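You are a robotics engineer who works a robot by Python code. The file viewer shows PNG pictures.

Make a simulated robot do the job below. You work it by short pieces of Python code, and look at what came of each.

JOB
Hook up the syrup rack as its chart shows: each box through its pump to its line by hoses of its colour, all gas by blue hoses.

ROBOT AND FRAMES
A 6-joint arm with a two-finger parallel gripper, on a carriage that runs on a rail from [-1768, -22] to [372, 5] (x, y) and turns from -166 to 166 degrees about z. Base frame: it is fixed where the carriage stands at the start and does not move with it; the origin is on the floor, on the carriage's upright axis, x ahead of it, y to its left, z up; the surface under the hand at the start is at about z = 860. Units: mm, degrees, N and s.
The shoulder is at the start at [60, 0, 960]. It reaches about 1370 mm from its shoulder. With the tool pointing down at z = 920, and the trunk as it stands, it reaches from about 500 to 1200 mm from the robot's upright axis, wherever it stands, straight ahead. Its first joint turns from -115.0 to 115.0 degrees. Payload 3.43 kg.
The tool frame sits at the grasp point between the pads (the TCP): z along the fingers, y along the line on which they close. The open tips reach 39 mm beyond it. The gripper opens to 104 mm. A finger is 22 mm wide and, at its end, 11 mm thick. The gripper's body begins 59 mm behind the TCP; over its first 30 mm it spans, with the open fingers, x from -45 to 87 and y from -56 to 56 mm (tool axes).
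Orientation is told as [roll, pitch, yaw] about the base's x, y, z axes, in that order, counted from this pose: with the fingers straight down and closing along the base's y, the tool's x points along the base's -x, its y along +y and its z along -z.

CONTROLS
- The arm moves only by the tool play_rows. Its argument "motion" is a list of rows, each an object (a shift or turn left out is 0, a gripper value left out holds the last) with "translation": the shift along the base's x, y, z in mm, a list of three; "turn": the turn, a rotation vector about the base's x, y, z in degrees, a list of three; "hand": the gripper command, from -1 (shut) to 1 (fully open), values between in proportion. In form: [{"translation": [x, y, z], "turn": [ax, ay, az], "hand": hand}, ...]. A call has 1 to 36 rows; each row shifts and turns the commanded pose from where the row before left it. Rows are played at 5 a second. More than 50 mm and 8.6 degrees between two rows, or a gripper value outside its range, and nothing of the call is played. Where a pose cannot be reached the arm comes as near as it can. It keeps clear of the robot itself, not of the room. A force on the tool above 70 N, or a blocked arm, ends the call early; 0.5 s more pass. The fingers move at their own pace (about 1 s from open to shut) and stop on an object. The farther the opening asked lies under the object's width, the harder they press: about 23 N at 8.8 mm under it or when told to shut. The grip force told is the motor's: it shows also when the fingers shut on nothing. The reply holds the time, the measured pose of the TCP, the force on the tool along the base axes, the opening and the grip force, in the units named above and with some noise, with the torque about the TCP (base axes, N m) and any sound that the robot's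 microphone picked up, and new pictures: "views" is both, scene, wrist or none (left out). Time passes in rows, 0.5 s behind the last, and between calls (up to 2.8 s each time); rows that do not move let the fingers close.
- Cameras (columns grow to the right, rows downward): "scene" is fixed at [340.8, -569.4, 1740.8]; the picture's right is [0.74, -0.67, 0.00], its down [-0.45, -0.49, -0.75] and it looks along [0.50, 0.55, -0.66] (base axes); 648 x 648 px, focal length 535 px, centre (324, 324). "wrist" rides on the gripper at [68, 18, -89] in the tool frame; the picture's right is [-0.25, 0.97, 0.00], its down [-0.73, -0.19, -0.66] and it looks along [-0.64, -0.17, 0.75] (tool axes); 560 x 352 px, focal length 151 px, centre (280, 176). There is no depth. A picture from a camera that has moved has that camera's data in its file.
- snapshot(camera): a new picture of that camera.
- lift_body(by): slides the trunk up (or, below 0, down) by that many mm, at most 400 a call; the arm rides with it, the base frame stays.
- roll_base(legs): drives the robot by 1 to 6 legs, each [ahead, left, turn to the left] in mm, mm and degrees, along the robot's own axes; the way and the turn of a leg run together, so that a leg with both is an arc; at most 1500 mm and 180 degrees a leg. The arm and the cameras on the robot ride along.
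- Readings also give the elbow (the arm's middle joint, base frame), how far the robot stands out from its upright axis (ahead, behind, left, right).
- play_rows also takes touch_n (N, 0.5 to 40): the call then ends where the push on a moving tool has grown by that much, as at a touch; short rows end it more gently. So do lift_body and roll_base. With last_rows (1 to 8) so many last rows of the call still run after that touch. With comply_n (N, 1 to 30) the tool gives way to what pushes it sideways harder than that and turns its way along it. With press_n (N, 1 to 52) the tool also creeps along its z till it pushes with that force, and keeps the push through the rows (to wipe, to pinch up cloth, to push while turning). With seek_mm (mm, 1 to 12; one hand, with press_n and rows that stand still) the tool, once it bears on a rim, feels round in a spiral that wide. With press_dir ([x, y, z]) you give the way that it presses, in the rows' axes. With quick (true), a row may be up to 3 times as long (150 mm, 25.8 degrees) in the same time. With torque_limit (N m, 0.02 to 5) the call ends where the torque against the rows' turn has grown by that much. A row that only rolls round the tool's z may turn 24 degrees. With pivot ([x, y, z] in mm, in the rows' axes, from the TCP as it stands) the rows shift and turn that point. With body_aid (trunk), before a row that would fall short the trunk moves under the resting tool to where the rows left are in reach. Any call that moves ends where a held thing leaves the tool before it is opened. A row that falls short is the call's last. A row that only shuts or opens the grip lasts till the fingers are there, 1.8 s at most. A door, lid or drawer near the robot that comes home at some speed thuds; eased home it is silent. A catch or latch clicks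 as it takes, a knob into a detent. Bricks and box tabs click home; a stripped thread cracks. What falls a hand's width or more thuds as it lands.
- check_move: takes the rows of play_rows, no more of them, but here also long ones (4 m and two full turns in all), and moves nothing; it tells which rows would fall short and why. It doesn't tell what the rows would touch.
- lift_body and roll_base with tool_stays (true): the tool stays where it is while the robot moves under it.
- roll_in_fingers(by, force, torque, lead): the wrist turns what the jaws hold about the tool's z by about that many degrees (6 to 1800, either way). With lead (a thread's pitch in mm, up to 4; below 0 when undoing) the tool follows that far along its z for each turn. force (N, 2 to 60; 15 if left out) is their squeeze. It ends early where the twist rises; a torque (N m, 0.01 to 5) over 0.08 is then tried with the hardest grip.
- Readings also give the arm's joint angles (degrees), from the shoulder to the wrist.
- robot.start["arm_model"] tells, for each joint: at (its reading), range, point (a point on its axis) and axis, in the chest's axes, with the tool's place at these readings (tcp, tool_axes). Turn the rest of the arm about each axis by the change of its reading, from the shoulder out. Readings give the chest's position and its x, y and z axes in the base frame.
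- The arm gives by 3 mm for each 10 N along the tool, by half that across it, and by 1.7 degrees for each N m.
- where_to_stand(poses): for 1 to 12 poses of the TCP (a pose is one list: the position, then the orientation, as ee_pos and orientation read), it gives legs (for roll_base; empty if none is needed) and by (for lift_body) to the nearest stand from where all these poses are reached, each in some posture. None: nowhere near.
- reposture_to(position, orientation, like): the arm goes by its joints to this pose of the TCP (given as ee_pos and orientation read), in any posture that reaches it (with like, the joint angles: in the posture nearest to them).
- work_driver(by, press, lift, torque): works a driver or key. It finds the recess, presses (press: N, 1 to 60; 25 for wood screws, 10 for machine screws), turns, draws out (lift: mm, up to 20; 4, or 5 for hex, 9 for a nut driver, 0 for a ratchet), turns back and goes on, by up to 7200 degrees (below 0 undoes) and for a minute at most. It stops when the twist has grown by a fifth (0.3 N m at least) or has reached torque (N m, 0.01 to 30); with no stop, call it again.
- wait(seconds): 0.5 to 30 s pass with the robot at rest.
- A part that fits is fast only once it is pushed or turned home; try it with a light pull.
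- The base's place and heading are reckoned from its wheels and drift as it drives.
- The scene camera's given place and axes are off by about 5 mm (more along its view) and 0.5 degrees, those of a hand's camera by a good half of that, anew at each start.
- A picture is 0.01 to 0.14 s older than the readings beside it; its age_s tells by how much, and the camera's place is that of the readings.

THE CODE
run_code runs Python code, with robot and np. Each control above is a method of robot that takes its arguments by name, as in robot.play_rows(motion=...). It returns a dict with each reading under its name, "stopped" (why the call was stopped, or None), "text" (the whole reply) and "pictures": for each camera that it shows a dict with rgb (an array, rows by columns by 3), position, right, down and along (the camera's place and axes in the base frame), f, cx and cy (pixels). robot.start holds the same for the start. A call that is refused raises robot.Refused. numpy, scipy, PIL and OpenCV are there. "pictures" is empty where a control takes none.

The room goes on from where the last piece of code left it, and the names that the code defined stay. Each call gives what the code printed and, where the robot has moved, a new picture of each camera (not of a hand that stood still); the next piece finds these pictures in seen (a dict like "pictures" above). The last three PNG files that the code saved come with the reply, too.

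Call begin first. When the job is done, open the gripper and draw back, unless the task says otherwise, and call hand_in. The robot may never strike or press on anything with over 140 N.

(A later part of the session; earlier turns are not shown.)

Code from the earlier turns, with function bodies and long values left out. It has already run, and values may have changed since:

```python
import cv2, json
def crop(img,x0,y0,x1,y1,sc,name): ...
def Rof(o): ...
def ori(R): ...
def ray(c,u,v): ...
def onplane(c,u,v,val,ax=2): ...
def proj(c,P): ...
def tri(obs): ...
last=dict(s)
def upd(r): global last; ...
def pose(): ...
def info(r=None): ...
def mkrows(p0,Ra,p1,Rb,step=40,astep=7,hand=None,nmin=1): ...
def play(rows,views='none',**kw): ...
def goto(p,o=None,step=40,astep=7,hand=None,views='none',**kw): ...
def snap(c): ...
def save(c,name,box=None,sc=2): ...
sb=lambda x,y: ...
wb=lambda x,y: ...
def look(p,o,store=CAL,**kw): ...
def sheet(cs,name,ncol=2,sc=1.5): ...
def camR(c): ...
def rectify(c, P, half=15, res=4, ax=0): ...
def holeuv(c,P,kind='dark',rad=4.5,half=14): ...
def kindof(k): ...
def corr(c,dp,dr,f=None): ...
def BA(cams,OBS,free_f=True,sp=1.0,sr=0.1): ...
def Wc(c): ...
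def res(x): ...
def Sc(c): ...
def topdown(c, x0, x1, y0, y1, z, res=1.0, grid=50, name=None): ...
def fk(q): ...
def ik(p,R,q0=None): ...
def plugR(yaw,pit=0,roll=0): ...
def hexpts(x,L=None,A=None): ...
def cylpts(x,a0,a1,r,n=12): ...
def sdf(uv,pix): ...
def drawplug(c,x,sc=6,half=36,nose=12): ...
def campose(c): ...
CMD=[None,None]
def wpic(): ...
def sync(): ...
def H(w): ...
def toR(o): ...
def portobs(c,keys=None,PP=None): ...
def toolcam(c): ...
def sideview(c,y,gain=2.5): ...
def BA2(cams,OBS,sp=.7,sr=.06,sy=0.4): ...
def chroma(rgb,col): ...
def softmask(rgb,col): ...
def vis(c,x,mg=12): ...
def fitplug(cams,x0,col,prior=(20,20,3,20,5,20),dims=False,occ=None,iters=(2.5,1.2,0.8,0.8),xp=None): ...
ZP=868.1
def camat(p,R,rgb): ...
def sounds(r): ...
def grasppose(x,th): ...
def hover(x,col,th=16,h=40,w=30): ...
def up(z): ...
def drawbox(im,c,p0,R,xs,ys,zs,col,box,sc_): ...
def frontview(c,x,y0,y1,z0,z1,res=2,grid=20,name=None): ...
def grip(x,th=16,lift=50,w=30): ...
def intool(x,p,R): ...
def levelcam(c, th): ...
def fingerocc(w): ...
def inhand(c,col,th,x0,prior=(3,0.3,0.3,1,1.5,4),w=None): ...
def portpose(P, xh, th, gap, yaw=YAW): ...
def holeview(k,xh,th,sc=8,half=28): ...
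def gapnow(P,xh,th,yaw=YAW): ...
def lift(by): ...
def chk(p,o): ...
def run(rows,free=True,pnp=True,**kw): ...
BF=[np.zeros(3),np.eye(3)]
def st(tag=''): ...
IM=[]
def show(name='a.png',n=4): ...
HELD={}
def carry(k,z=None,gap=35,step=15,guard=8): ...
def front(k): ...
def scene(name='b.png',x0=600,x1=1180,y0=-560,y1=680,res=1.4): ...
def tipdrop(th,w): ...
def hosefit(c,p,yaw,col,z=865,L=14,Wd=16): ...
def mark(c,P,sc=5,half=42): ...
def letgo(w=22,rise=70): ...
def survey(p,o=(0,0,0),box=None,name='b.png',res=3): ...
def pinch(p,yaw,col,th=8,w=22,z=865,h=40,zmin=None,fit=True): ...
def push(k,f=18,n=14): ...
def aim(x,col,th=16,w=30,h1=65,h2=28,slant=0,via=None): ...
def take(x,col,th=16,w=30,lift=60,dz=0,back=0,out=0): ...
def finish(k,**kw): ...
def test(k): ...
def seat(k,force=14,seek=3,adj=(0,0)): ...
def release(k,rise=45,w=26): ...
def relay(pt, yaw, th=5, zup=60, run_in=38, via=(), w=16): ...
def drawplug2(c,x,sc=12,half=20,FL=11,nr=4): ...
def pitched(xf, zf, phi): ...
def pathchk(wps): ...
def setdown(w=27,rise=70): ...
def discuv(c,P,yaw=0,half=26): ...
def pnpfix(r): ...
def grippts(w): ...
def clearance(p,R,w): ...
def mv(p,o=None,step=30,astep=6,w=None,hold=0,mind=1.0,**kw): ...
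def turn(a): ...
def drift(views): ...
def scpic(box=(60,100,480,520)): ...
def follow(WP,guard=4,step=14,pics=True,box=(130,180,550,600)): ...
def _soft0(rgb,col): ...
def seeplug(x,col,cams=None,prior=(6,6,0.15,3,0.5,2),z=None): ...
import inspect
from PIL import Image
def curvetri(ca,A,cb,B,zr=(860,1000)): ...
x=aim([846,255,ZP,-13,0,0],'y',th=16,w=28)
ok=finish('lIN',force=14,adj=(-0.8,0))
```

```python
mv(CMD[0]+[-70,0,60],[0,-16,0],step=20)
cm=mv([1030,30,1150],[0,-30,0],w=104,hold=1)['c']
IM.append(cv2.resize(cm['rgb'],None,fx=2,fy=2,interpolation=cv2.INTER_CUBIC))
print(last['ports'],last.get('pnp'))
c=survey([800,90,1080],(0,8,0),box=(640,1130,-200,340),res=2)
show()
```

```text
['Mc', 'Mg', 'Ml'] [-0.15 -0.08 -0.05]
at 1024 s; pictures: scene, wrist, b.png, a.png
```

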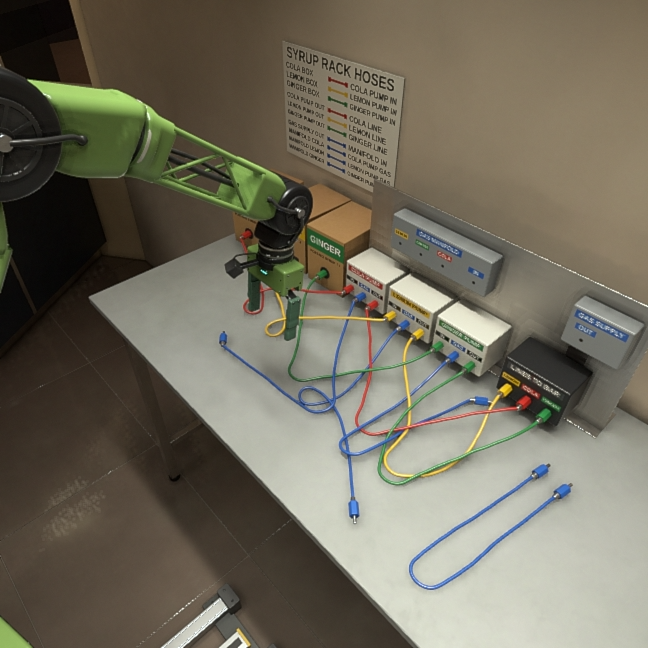

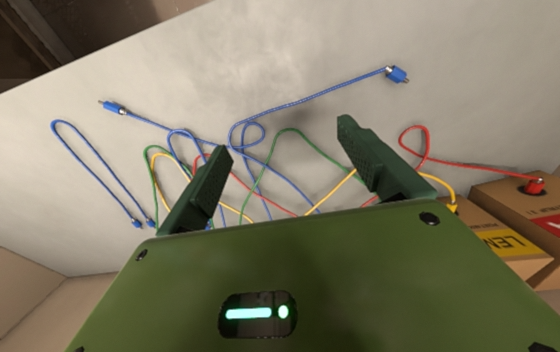

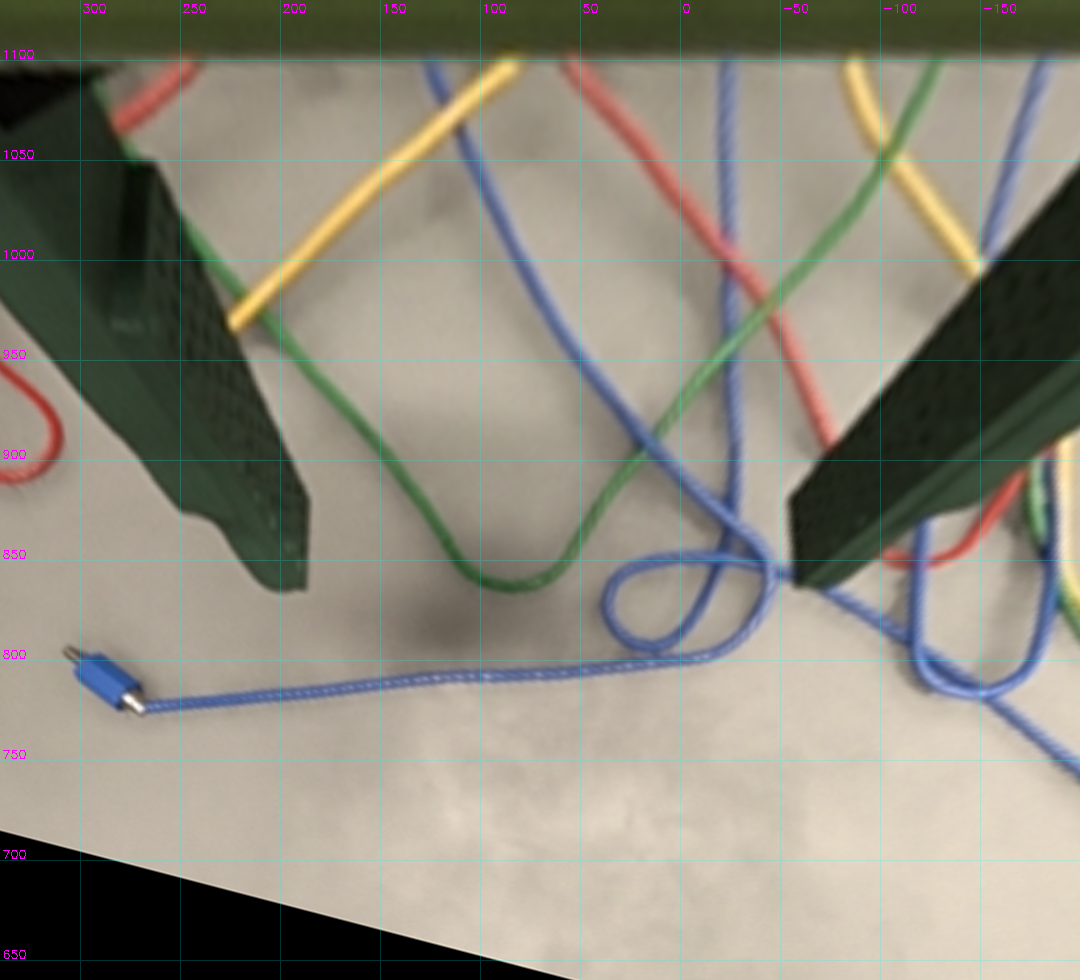

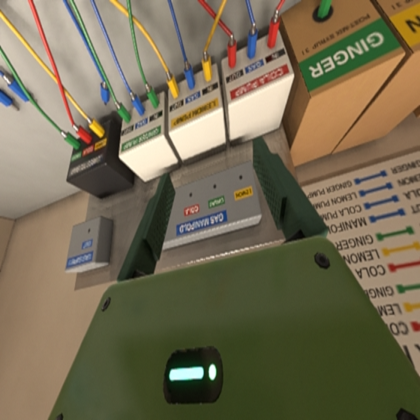

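```python
s=Sc(snap('scene'))
def faceview(c,x,y0,y1,z0,z1,res=3):
    ys=np.arange(y1,y0,-1/res);zs=np.arange(z1,z0,-1/res);Y,Z=np.meshgrid(ys,zs)
    Q=np.stack([x-np.tan(np.radians(0.75))*Y,Y,Z],-1);uv=proj(c,Q).astype(np.float32)-.5
    im=cv2.remap(c['rgb'],uv[...,0],uv[...,1],cv2.INTER_CUBIC)
    for z in range(int(np.ceil(z0/25)*25),int(z1),25):
        r=int((z1-z)*res);cv2.line(im,(0,r),(im.shape[1],r),(0,200,200),1) if z%50==0 else None;cv2.putText(im,str(z),(2,r),0,0.4,(255,0,255))
    for y in range(int(np.ceil(y0/50)*50),int(y1),50):
        r=int((y1-y)*res);cv2.putText(im,str(y),(r,12),0,0.4,(255,0,255));cv2.line(im,(r,0),(r,20),(0,200,200),1)
    return im
Image.fromarray(np.vstack([faceview(s,1163.1,-470,160,1020,1200,2),faceview(cm,1163.1,-470,160,1020,1200,2)])).save('a.png')
for th in (16,22):
    pathchk([([783,280,1000],[0,-th,50]),([783,280,890],[0,-th,50]),([950,150,1130],[0,-th,20]),([1140,-36,1094],[0,-th,0.75])])
```

```text
[783, 280, 1000] [0, -16, 50] [ -2.  31. 110.  19.  27. -48.] 0.0
[783, 280, 890] [0, -16, 50] [ -2.  38. 114.  30.  17. -60.] 0.0
[950, 150, 1130] [0, -16, 20] [  8.  33.  85.   5.  46. -15.] 0.0
[1140, -36, 1094] [0, -16, 0.75] [19. 51. 52.  1. 61. -4.] 0.0
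every row is in reach 23
[783, 280, 1000] [0, -22, 50] [ -1.  30. 112.  33.  22. -62.] 0.0
[783, 280, 890] [0, -22, 50] [ -1.  37. 116.  57.  14. -87.] 0.0
[950, 150, 1130] [0, -22, 20] [  9.  32.  89.   8.  38. -18.] 0.0
[1140, -36, 1094] [0, -22, 0.75] [19. 49. 58.  2. 51. -5.] 0.0
every row is in reach 24
at 1024 s; pictures: scene, wrist, a.png
```

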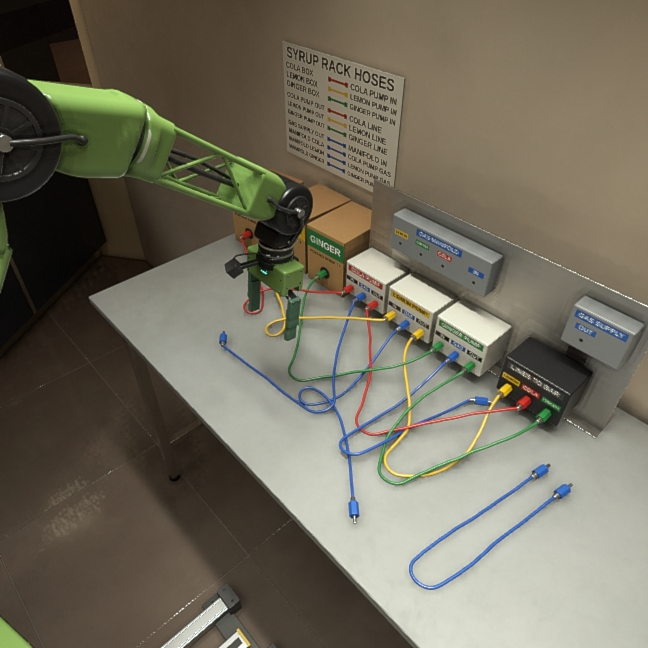

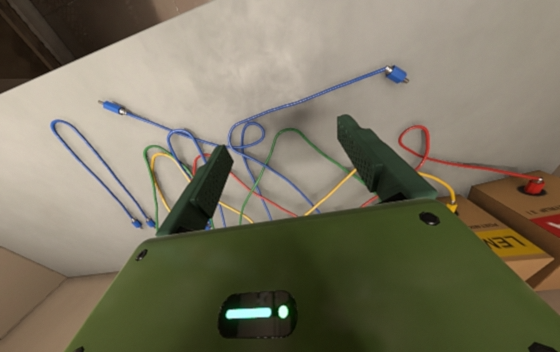

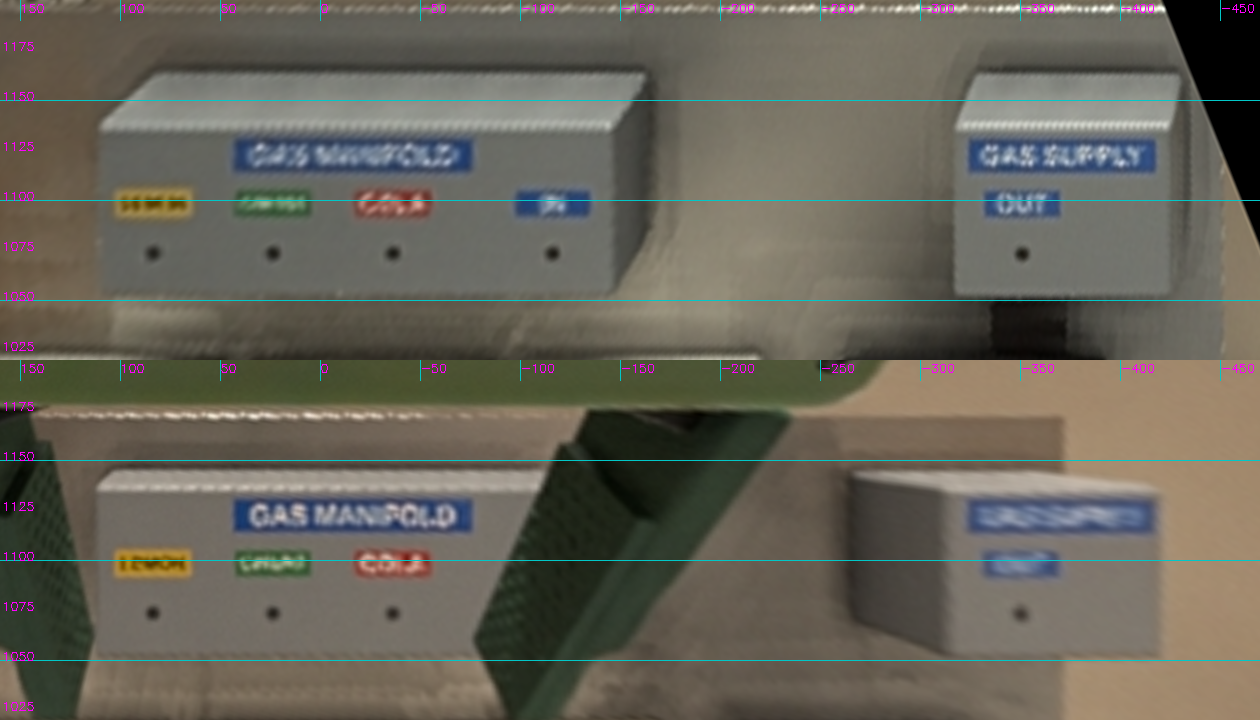

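```python
mv([783,280,1010],[0,-16,50],w=30)
x=aim([789,286,ZP,50,0,0],'b',th=16,w=30)
show()
```

```text
fit [789.86 283.82 868.09  52.36  -0.05   0.31] 0.06
fit [790.13 285.02 868.07  52.81  -0.06   0.25] 0.128
aim tcp [785.7 277.9 914.4] ori [  0.1 -16.4  52.2] F [0.5, 0.1, -0.3] w 30.1 J [-1, 36, 112, 28, 19, -60]
at 1029 s; pictures: scene, wrist, a.png
```

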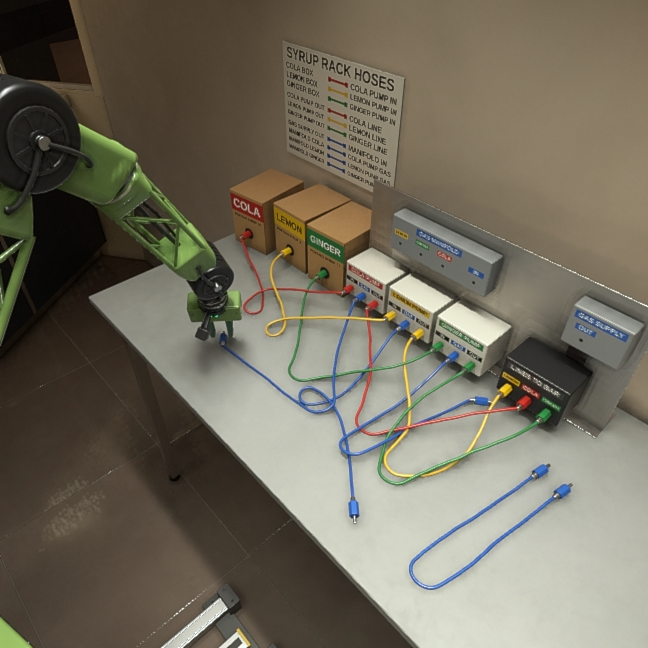

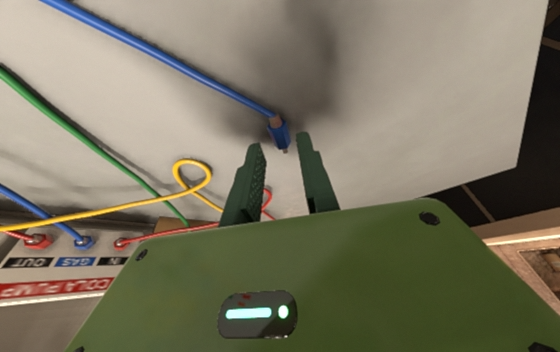

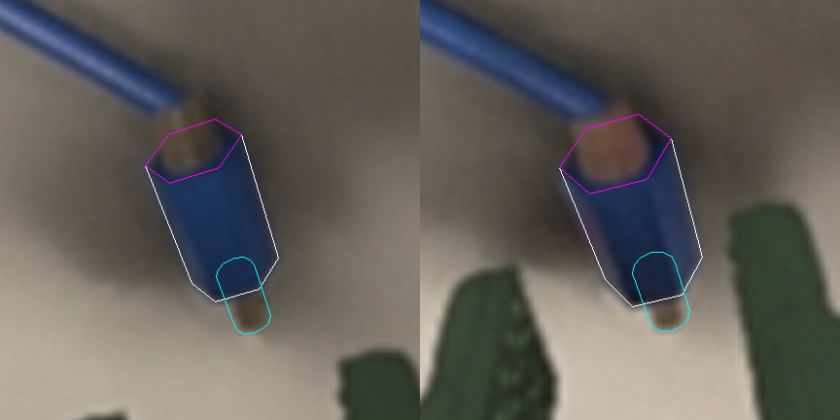

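```python
ok=take(x,'b',16,30,lift=70)
if ok:
    follow([([870,220,1060],[0,-16,40]),([980,100,1120],[0,-16,15]),([1060,-10,1120],[0,-16,1])],guard=4,box=(220,220,500,500))
show()
```

```text
down tcp [786.8 279.3 888.8] ori [  0.1 -15.8  52.7] F [0.5, -0.8, 0.8] w 30.1 J [-1, 38, 112, 29, 18, -62] 
nominal 6.6 -19.9 in hand [  5.09   0.08 -19.96   0.06  -0.09   0.5 ] 0.14 w 18.6
lift tcp [787.3 277.9 958. ] ori [  0.  -15.8  52.7] F [-0.5, 0.3, -0.3] w 18.6 J [-1, 33, 110, 22, 24, -54] 
wp tcp [ 871.   218.2 1060. ] ori [ -0.2 -15.7  40.2] F [0.6, -0.4, -0.1] w 18.6 J [3, 31, 97, 12, 37, -36] 
wp tcp [ 979.5  100.1 1120.8] ori [ -0.3 -16.3  15. ] F [-0.4, 0.7, -0.1] w 18.6 J [11, 35, 82, 3, 46, -12] 
wp tcp [1060.    -8.6 1119.6] ori [ -0.2 -16.2   1.3] F [0.8, 0.4, -1.5] w 18.6 J [17, 41, 68, 0, 53, -3]
at 1046 s; pictures: scene, wrist, a.png
```

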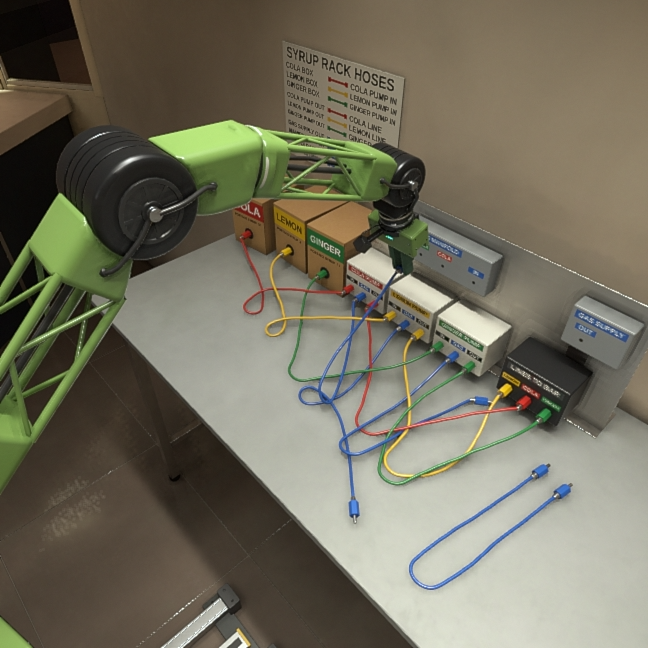

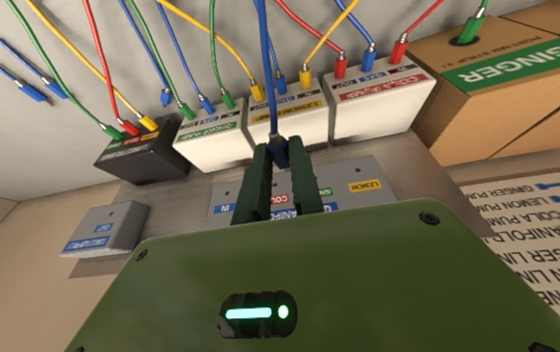

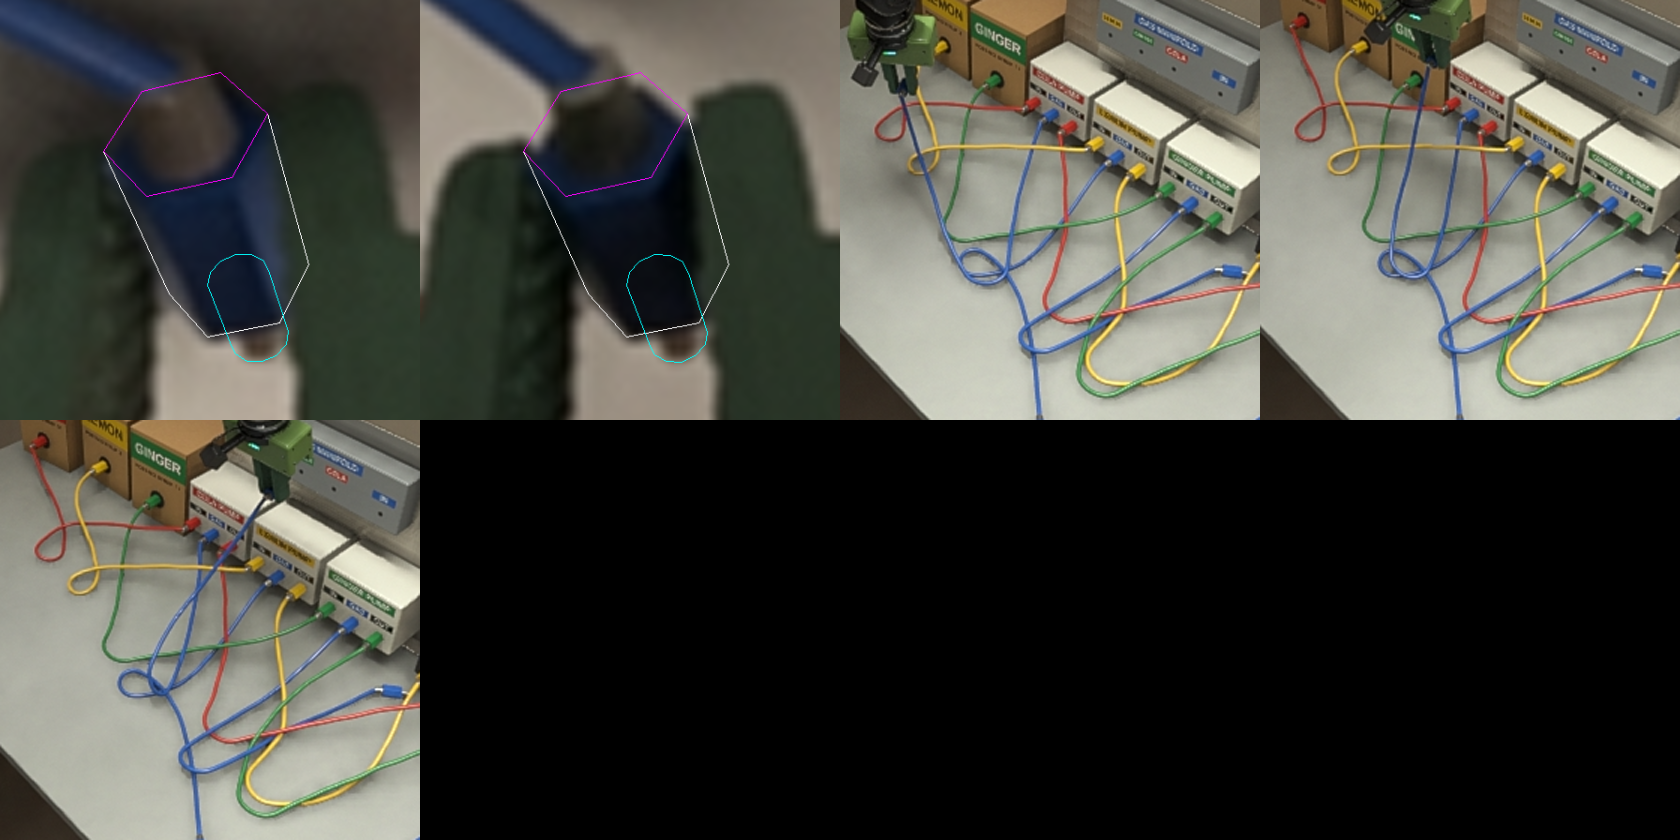

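```python
HELD['xh'][0]=5.7
ok=carry('Mc',z=1105)
if ok: front('Mc')
scpic((340,170,540,370))
show()
```

```text
over tcp [1096.5  -36.6 1105.2] ori [  0.1 -16.6   0.7] F [0.1, 0.1, 0.2] w 18.6 J [19, 45, 61, 1, 55, -4] 
['Mg', 'Min', 'Ml'] [-0.12 -0.49  0.19]
front tcp [1127.3  -37.4 1093.3] ori [ -0.3 -16.1   0.8] F [0.2, -0.3, -0.1] w 18.6 J [19, 49, 55, 0, 59, -4] 
[-4.57 -0.85  0.07]
at 1050 s; pictures: scene, wrist, a.png
```

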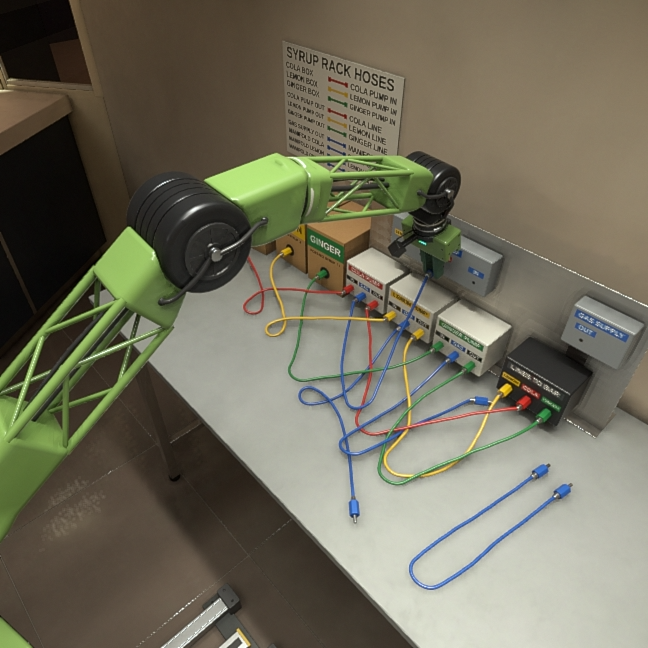

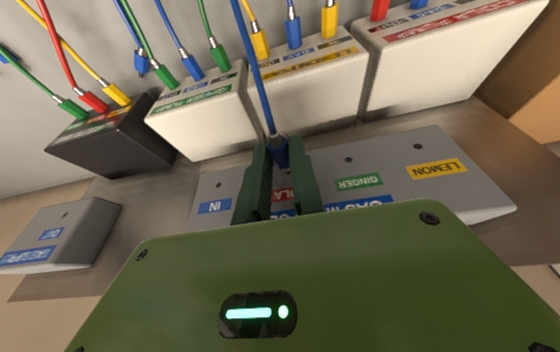

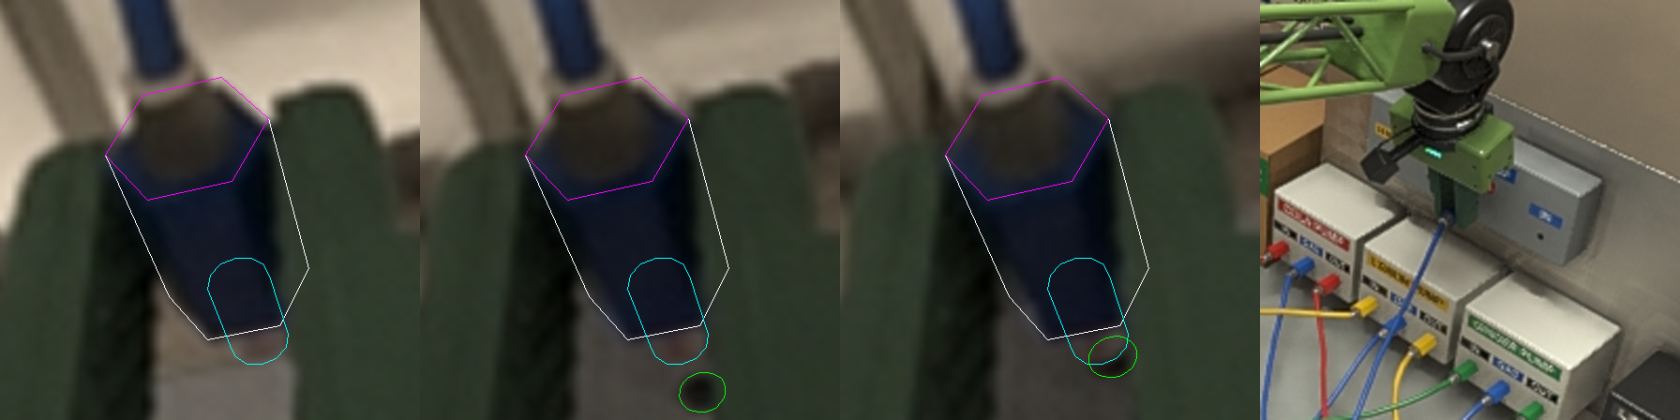

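```python
ok=finish('Mc',force=14,adj=(0.2,0));print(ok)
scpic((340,170,540,370))
show()
```

```text
trim [-3.34  0.58  0.07]
seat Mc [ 9.22 -0.04  0.75] snap False ['mean force: [-5.99, -0.43, -0.68]', 'the tool went since the first touch: [2.3, 0.4, 1.2]']
 tcp [1141.1  -35.9 1094.2] ori [ -1.9 -15.8   1.2] F [-5.9, -2.0, 5.9] w 18.6 J [18, 51, 51, -1, 61, -3] 
    ['heard: snap']
push tcp [1145.7  -36.1 1094. ] ori [ -0.7 -15.2   1.2] F [-6.2, 0.4, 1.8] w 18.6 J [18, 52, 49, 0, 63, -4] STOP
[13.55  0.29  0.29]
pull held True [13.45 -0.07  0.55] push True [13.66  0.21  1.19]
clear tcp [1137.7  -36.7 1137.1] ori [ -0.1 -15.5   0.9] F [-0.2, 0.6, 0.4] w 25.9 J [19, 50, 47, 1, 66, -4] 
True
at 1079 s; pictures: scene, wrist, a.png
```

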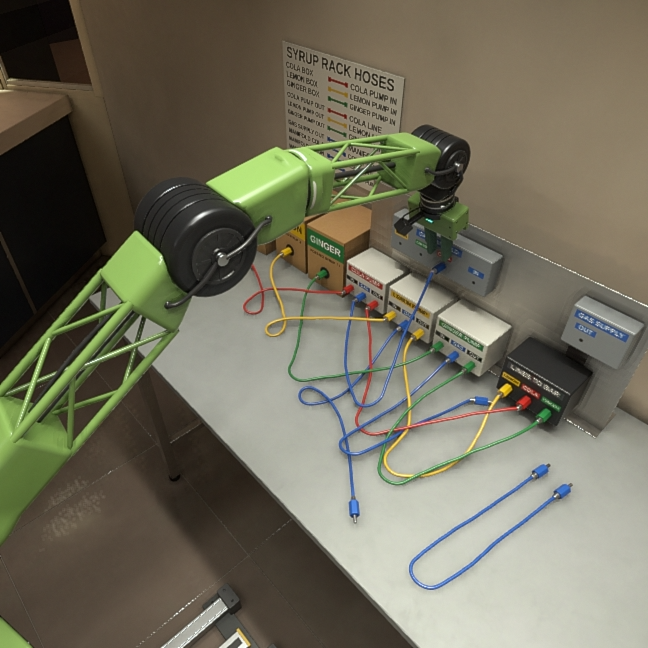

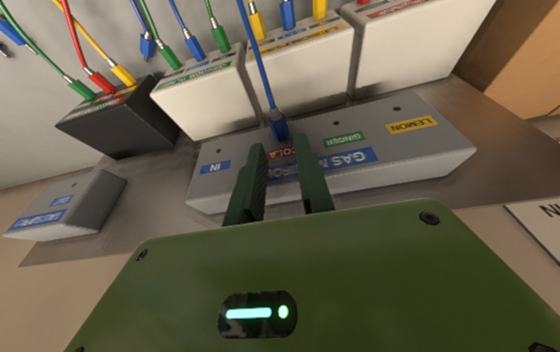

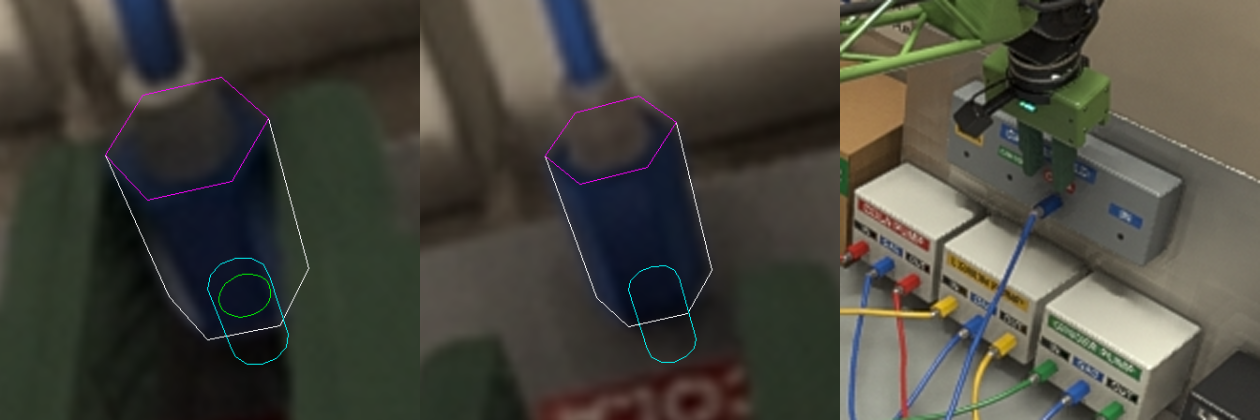

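```python
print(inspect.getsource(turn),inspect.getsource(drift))
mv(CMD[0]+[-60,0,45],[0,-16,0],step=15)
mv([880,200,1180],[0,-10,15],w=104)
turn(-25);st()
```

```text
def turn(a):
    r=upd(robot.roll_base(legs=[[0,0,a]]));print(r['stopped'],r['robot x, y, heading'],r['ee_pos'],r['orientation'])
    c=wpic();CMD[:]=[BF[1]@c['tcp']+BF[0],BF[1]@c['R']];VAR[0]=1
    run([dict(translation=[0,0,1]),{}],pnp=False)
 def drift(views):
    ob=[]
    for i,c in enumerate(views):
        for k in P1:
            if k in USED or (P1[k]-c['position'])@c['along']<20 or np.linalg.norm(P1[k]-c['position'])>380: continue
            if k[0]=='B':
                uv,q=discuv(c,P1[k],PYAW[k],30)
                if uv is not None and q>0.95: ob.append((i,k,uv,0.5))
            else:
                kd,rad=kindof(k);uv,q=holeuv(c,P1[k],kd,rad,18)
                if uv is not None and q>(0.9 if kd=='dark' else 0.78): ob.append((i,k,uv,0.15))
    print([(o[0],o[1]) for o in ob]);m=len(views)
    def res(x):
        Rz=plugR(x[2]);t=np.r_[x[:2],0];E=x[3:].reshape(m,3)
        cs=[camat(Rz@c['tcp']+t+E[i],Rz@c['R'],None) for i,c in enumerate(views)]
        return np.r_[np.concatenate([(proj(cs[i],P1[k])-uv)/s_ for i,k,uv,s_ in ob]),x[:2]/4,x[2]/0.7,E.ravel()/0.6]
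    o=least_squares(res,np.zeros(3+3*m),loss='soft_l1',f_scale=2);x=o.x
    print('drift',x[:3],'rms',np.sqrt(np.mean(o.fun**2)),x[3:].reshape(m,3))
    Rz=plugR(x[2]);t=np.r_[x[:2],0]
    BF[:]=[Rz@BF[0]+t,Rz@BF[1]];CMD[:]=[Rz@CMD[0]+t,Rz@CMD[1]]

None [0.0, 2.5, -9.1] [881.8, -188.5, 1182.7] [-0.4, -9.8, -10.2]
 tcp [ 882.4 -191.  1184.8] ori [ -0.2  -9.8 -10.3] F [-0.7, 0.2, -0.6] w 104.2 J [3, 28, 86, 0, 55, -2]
at 1085 s; pictures: scene, wrist
```

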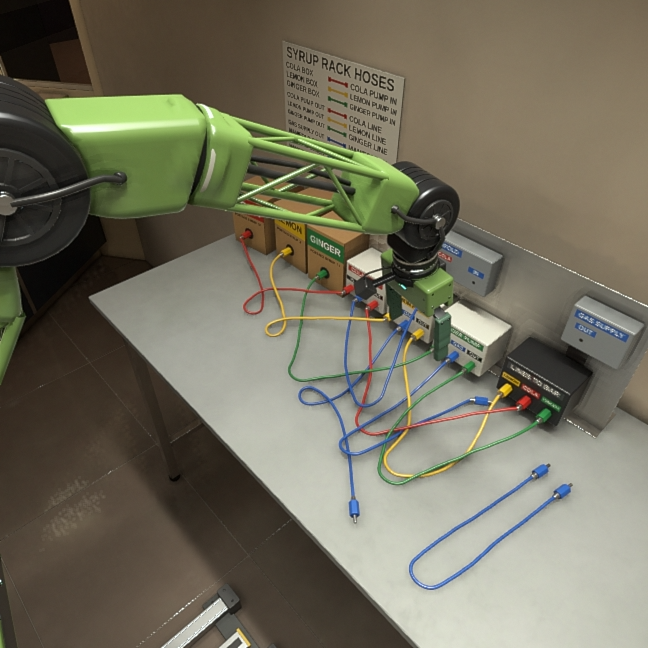

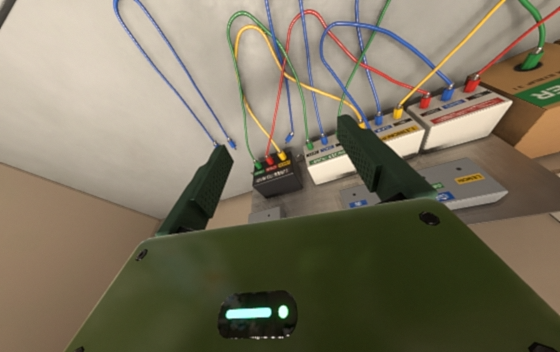

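```python
V=[]
for p,o in [([1060,-340,1140],[0,-28,0]),([1070,-220,1140],[0,-28,0]),([1070,-120,1145],[0,-28,0]),([1070,45,1150],[0,-28,0])]:
    V.append(mv(p,o,hold=1,pnp=False)['c'])
drift(V);st()
print(BF)
c=survey([800,-150,1120],(0,5,0),box=(630,1130,-420,120),res=2)
```

```text
[(0, 'Min'), (0, 'Sup'), (1, 'Mg'), (1, 'Ml'), (2, 'Mg'), (2, 'Min'), (2, 'Ml'), (2, 'Sup'), (3, 'Mg'), (3, 'Ml')]
drift [ 0.03  3.59 -0.17] rms 0.375643474170707 [[ 0.21  0.   -0.46]
 [-0.18  0.27 -0.19]
 [ 0.04 -0.13  0.09]
 [-0.06 -0.06  0.13]]
 tcp [1071.4   46.2 1149.1] ori [ -0.4 -28.   -0.2] F [0.0, 0.4, 0.8] w 104.2 J [-12, 38, 73, -3, 40, 5] 
[array([0.51, 1.5 , 0.  ]), array([[ 1.,  0.,  0.],
       [-0.,  1.,  0.],
       [ 0.,  0.,  1.]])]
at 1095 s; pictures: scene, wrist, b.png
```

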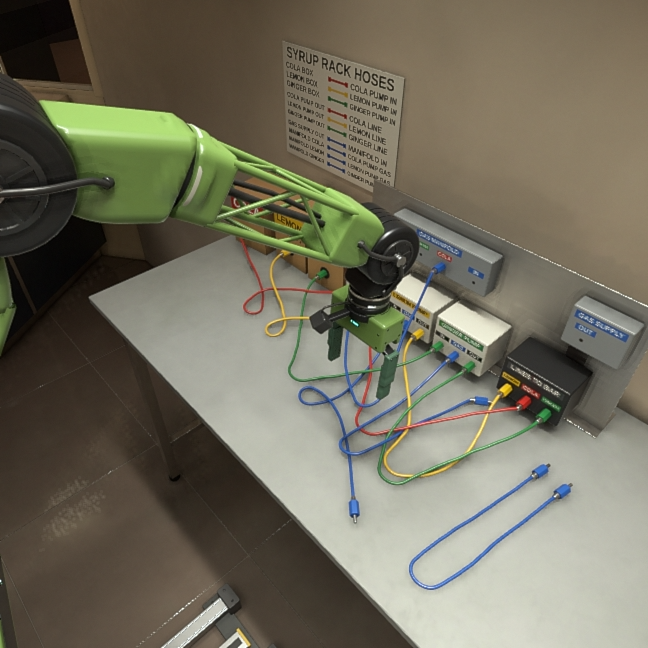

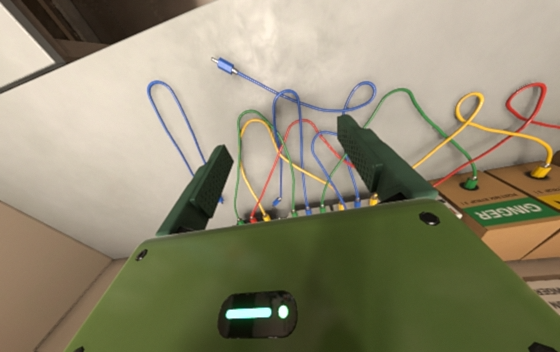

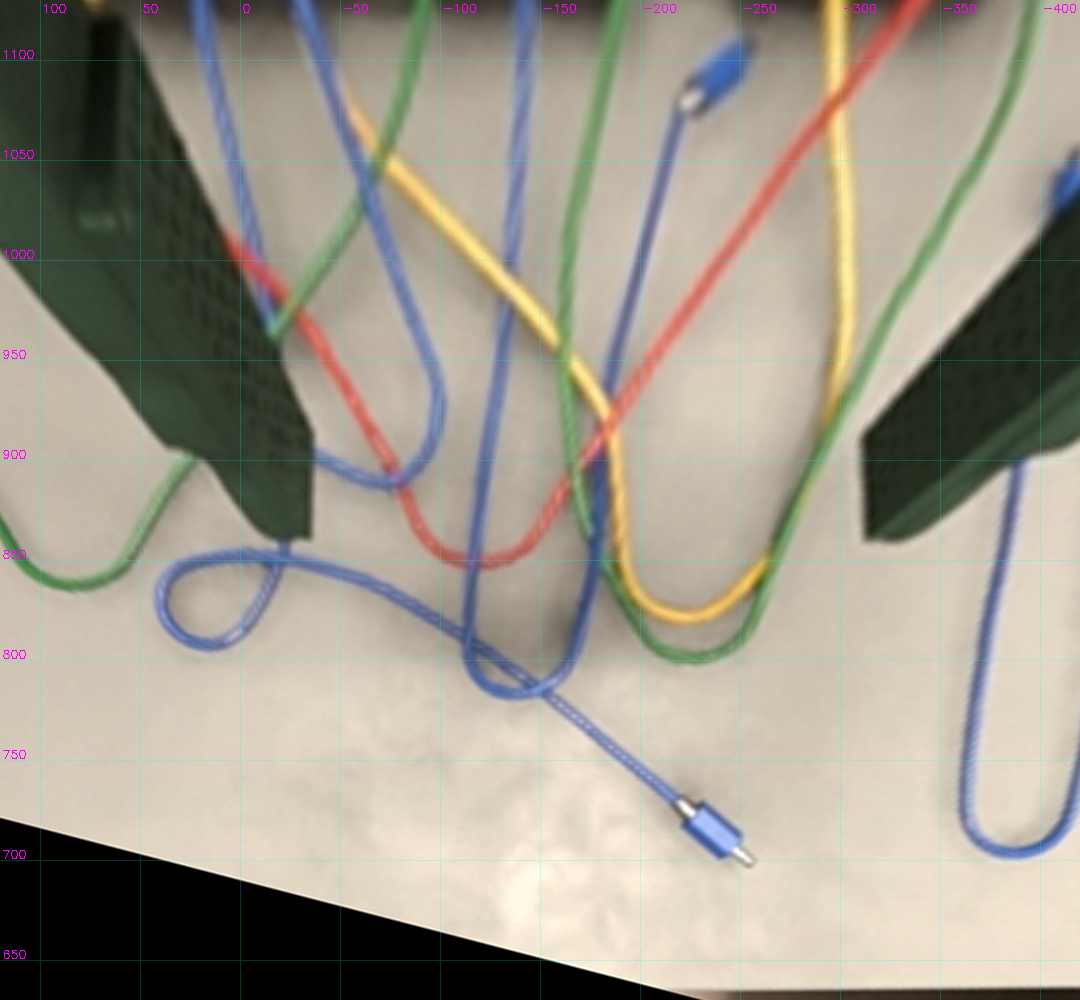

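```python
pathchk([([720,-229,1000],[0,-16,-131]),([720,-229,890],[0,-16,-131]),([695,-130,925],[0,-16,-140]),([740,-40,1060],[0,-16,-110]),([900,50,1140],[0,-16,-40]),([1096,84,1110],[0,-16,0])])
mv([740,-215,1060],[0,-10,-70],w=30)
mv([720,-229,1000],[0,-16,-131],w=30)
x=aim([714,-236,ZP,-131,0,0],'b',th=16,w=30)
show()
```

```text
[720, -229, 1000] [0, -16, -131] [  5.  31. 110. -19.  49. 131.] 0.0
[720, -229, 890] [0, -16, -131] [  5.  38. 113. -23.  39. 136.] 0.0
[695, -130, 925] [0, -16, -140] [ -2.  34. 117. -18.  42. 147.] 0.0
[740, -40, 1060] [0, -16, -110] [-11.  26. 109. -19.  53. 125.] 0.0
[900, 50, 1140] [0, -16, -40] [-16.  30.  91. -15.  50.  56.] 0.0
[1096, 84, 1110] [0, -16, 0] [-15.  46.  61.  -2.  57.   6.] 0.0
every row is in reach 42
fit [ 717.18 -235.15  868.08 -130.23   -0.07    0.71] 0.082
fit [ 716.76 -235.34  868.08 -130.26   -0.04    0.16] 0.092
aim tcp [ 720.8 -230.5  915.3] ori [   0.3  -15.8 -130.6] F [0.6, -0.1, -0.5] w 30.0 J [5, 35, 113, -22, 40, 134]
at 1104 s; pictures: scene, wrist, a.png
```

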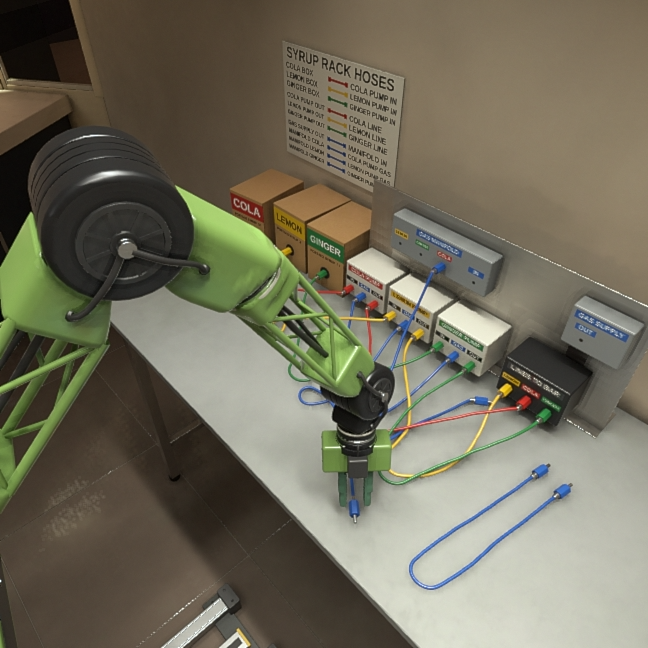

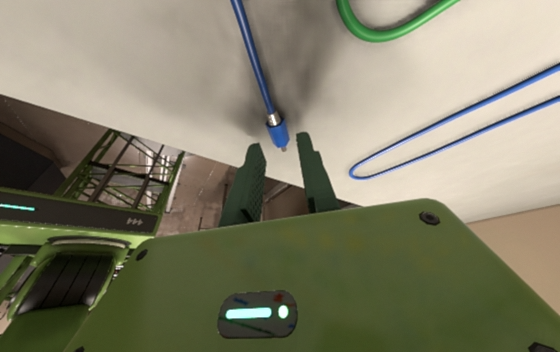

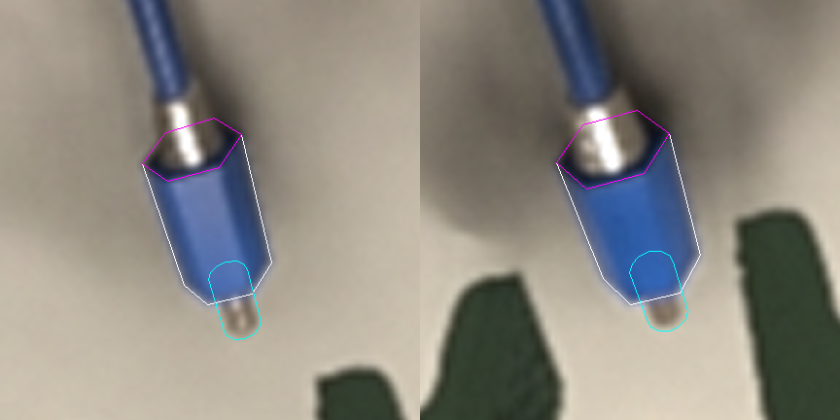

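```python
ok=take(x,'b',16,30,lift=20)
if ok:
    follow([([690,-130,915],[0,-16,-140]),([720,-70,1030],[0,-16,-125]),([830,10,1130],[0,-16,-70])],guard=4,box=(240,260,500,540))
show()
```

```text
down tcp [ 721.  -230.7  890.6] ori [  -0.2  -15.8 -129.9] F [0.3, 0.6, 0.6] w 30.0 J [5, 37, 113, -23, 38, 134] 
nominal 6.2 -19.9 in hand [  5.77   0.02 -19.94  -0.03  -0.01  -0.03] 0.13 w 18.6
lift tcp [ 721.7 -230.9  908.1] ori [  -0.3  -16.  -129.8] F [1.5, 0.7, 0.8] w 18.6 J [4, 36, 112, -22, 40, 134] 
wp tcp [ 690.7 -130.9  914.1] ori [   0.1  -15.9 -140.2] F [0.7, 0.0, -0.9] w 18.6 J [-2, 34, 118, -18, 40, 148] 
wp tcp [ 720.2  -70.5 1030.9] ori [  -0.1  -15.9 -124.8] F [-0.1, -0.4, -0.6] w 18.6 J [-8, 27, 111, -17, 51, 135] 
wp tcp [ 830.     8.  1130.6] ori [  0.3 -16.3 -69.6] F [-0.2, 0.1, -1.0] w 18.6 J [-14, 26, 98, -19, 52, 86]
at 1119 s; pictures: scene, wrist, a.png
```

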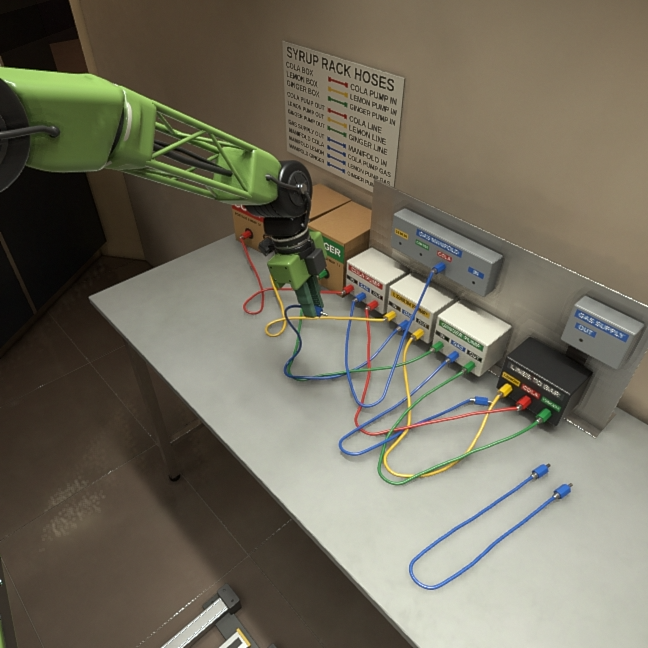

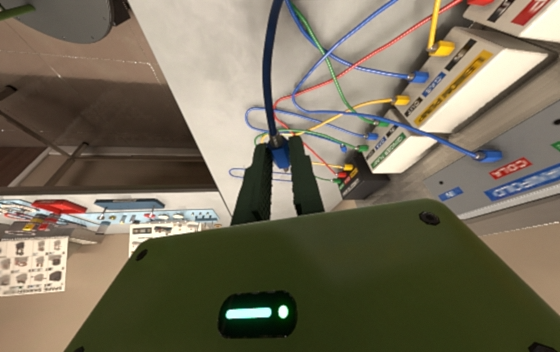

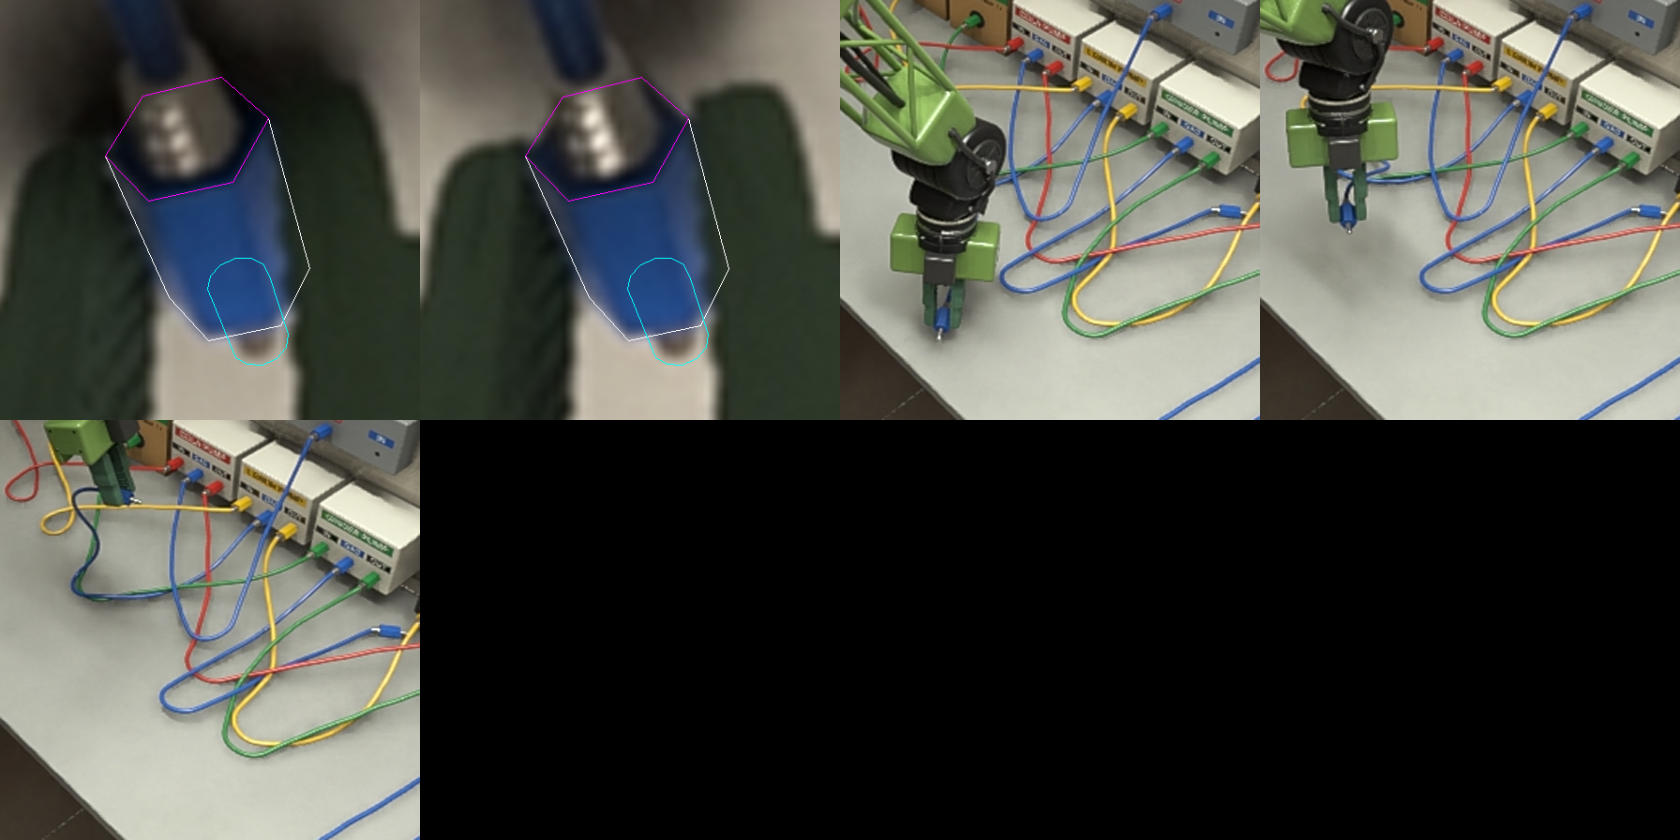

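```python
ok=follow([([940,70,1120],[0,-16,-30]),([1040,84,1105],[0,-16,0])],guard=4,box=(240,220,500,480))
if ok: ok=carry('Ml',z=1100)
if ok: front('Ml')
scpic((240,220,500,480))
show()
```

```text
wp tcp [ 939.8   71.1 1122. ] ori [ -0.  -15.9 -29.9] F [0.2, -0.4, -0.5] w 18.6 J [-16, 32, 86, -12, 48, 44] 
wp tcp [1040.3   84.7 1103.4] ori [  0.1 -15.8  -0.2] F [-0.3, 0.2, -0.1] w 18.6 J [-15, 40, 72, -2, 50, 7] 
over tcp [1094.1   83.5 1099.4] ori [ -0.3 -16.    0.7] F [-0.2, 0.2, -0.7] w 18.6 J [-14, 45, 62, -1, 55, 5] 
['Min'] [0.39 0.08 0.41]
front tcp [1125.9   83.1 1093.1] ori [ -0.  -15.7   0.6] F [0.3, -0.2, 0.0] w 18.6 J [-14, 49, 55, -1, 59, 4] 
[-5.06 -0.35 -0.31]
at 1129 s; pictures: scene, wrist, a.png
```

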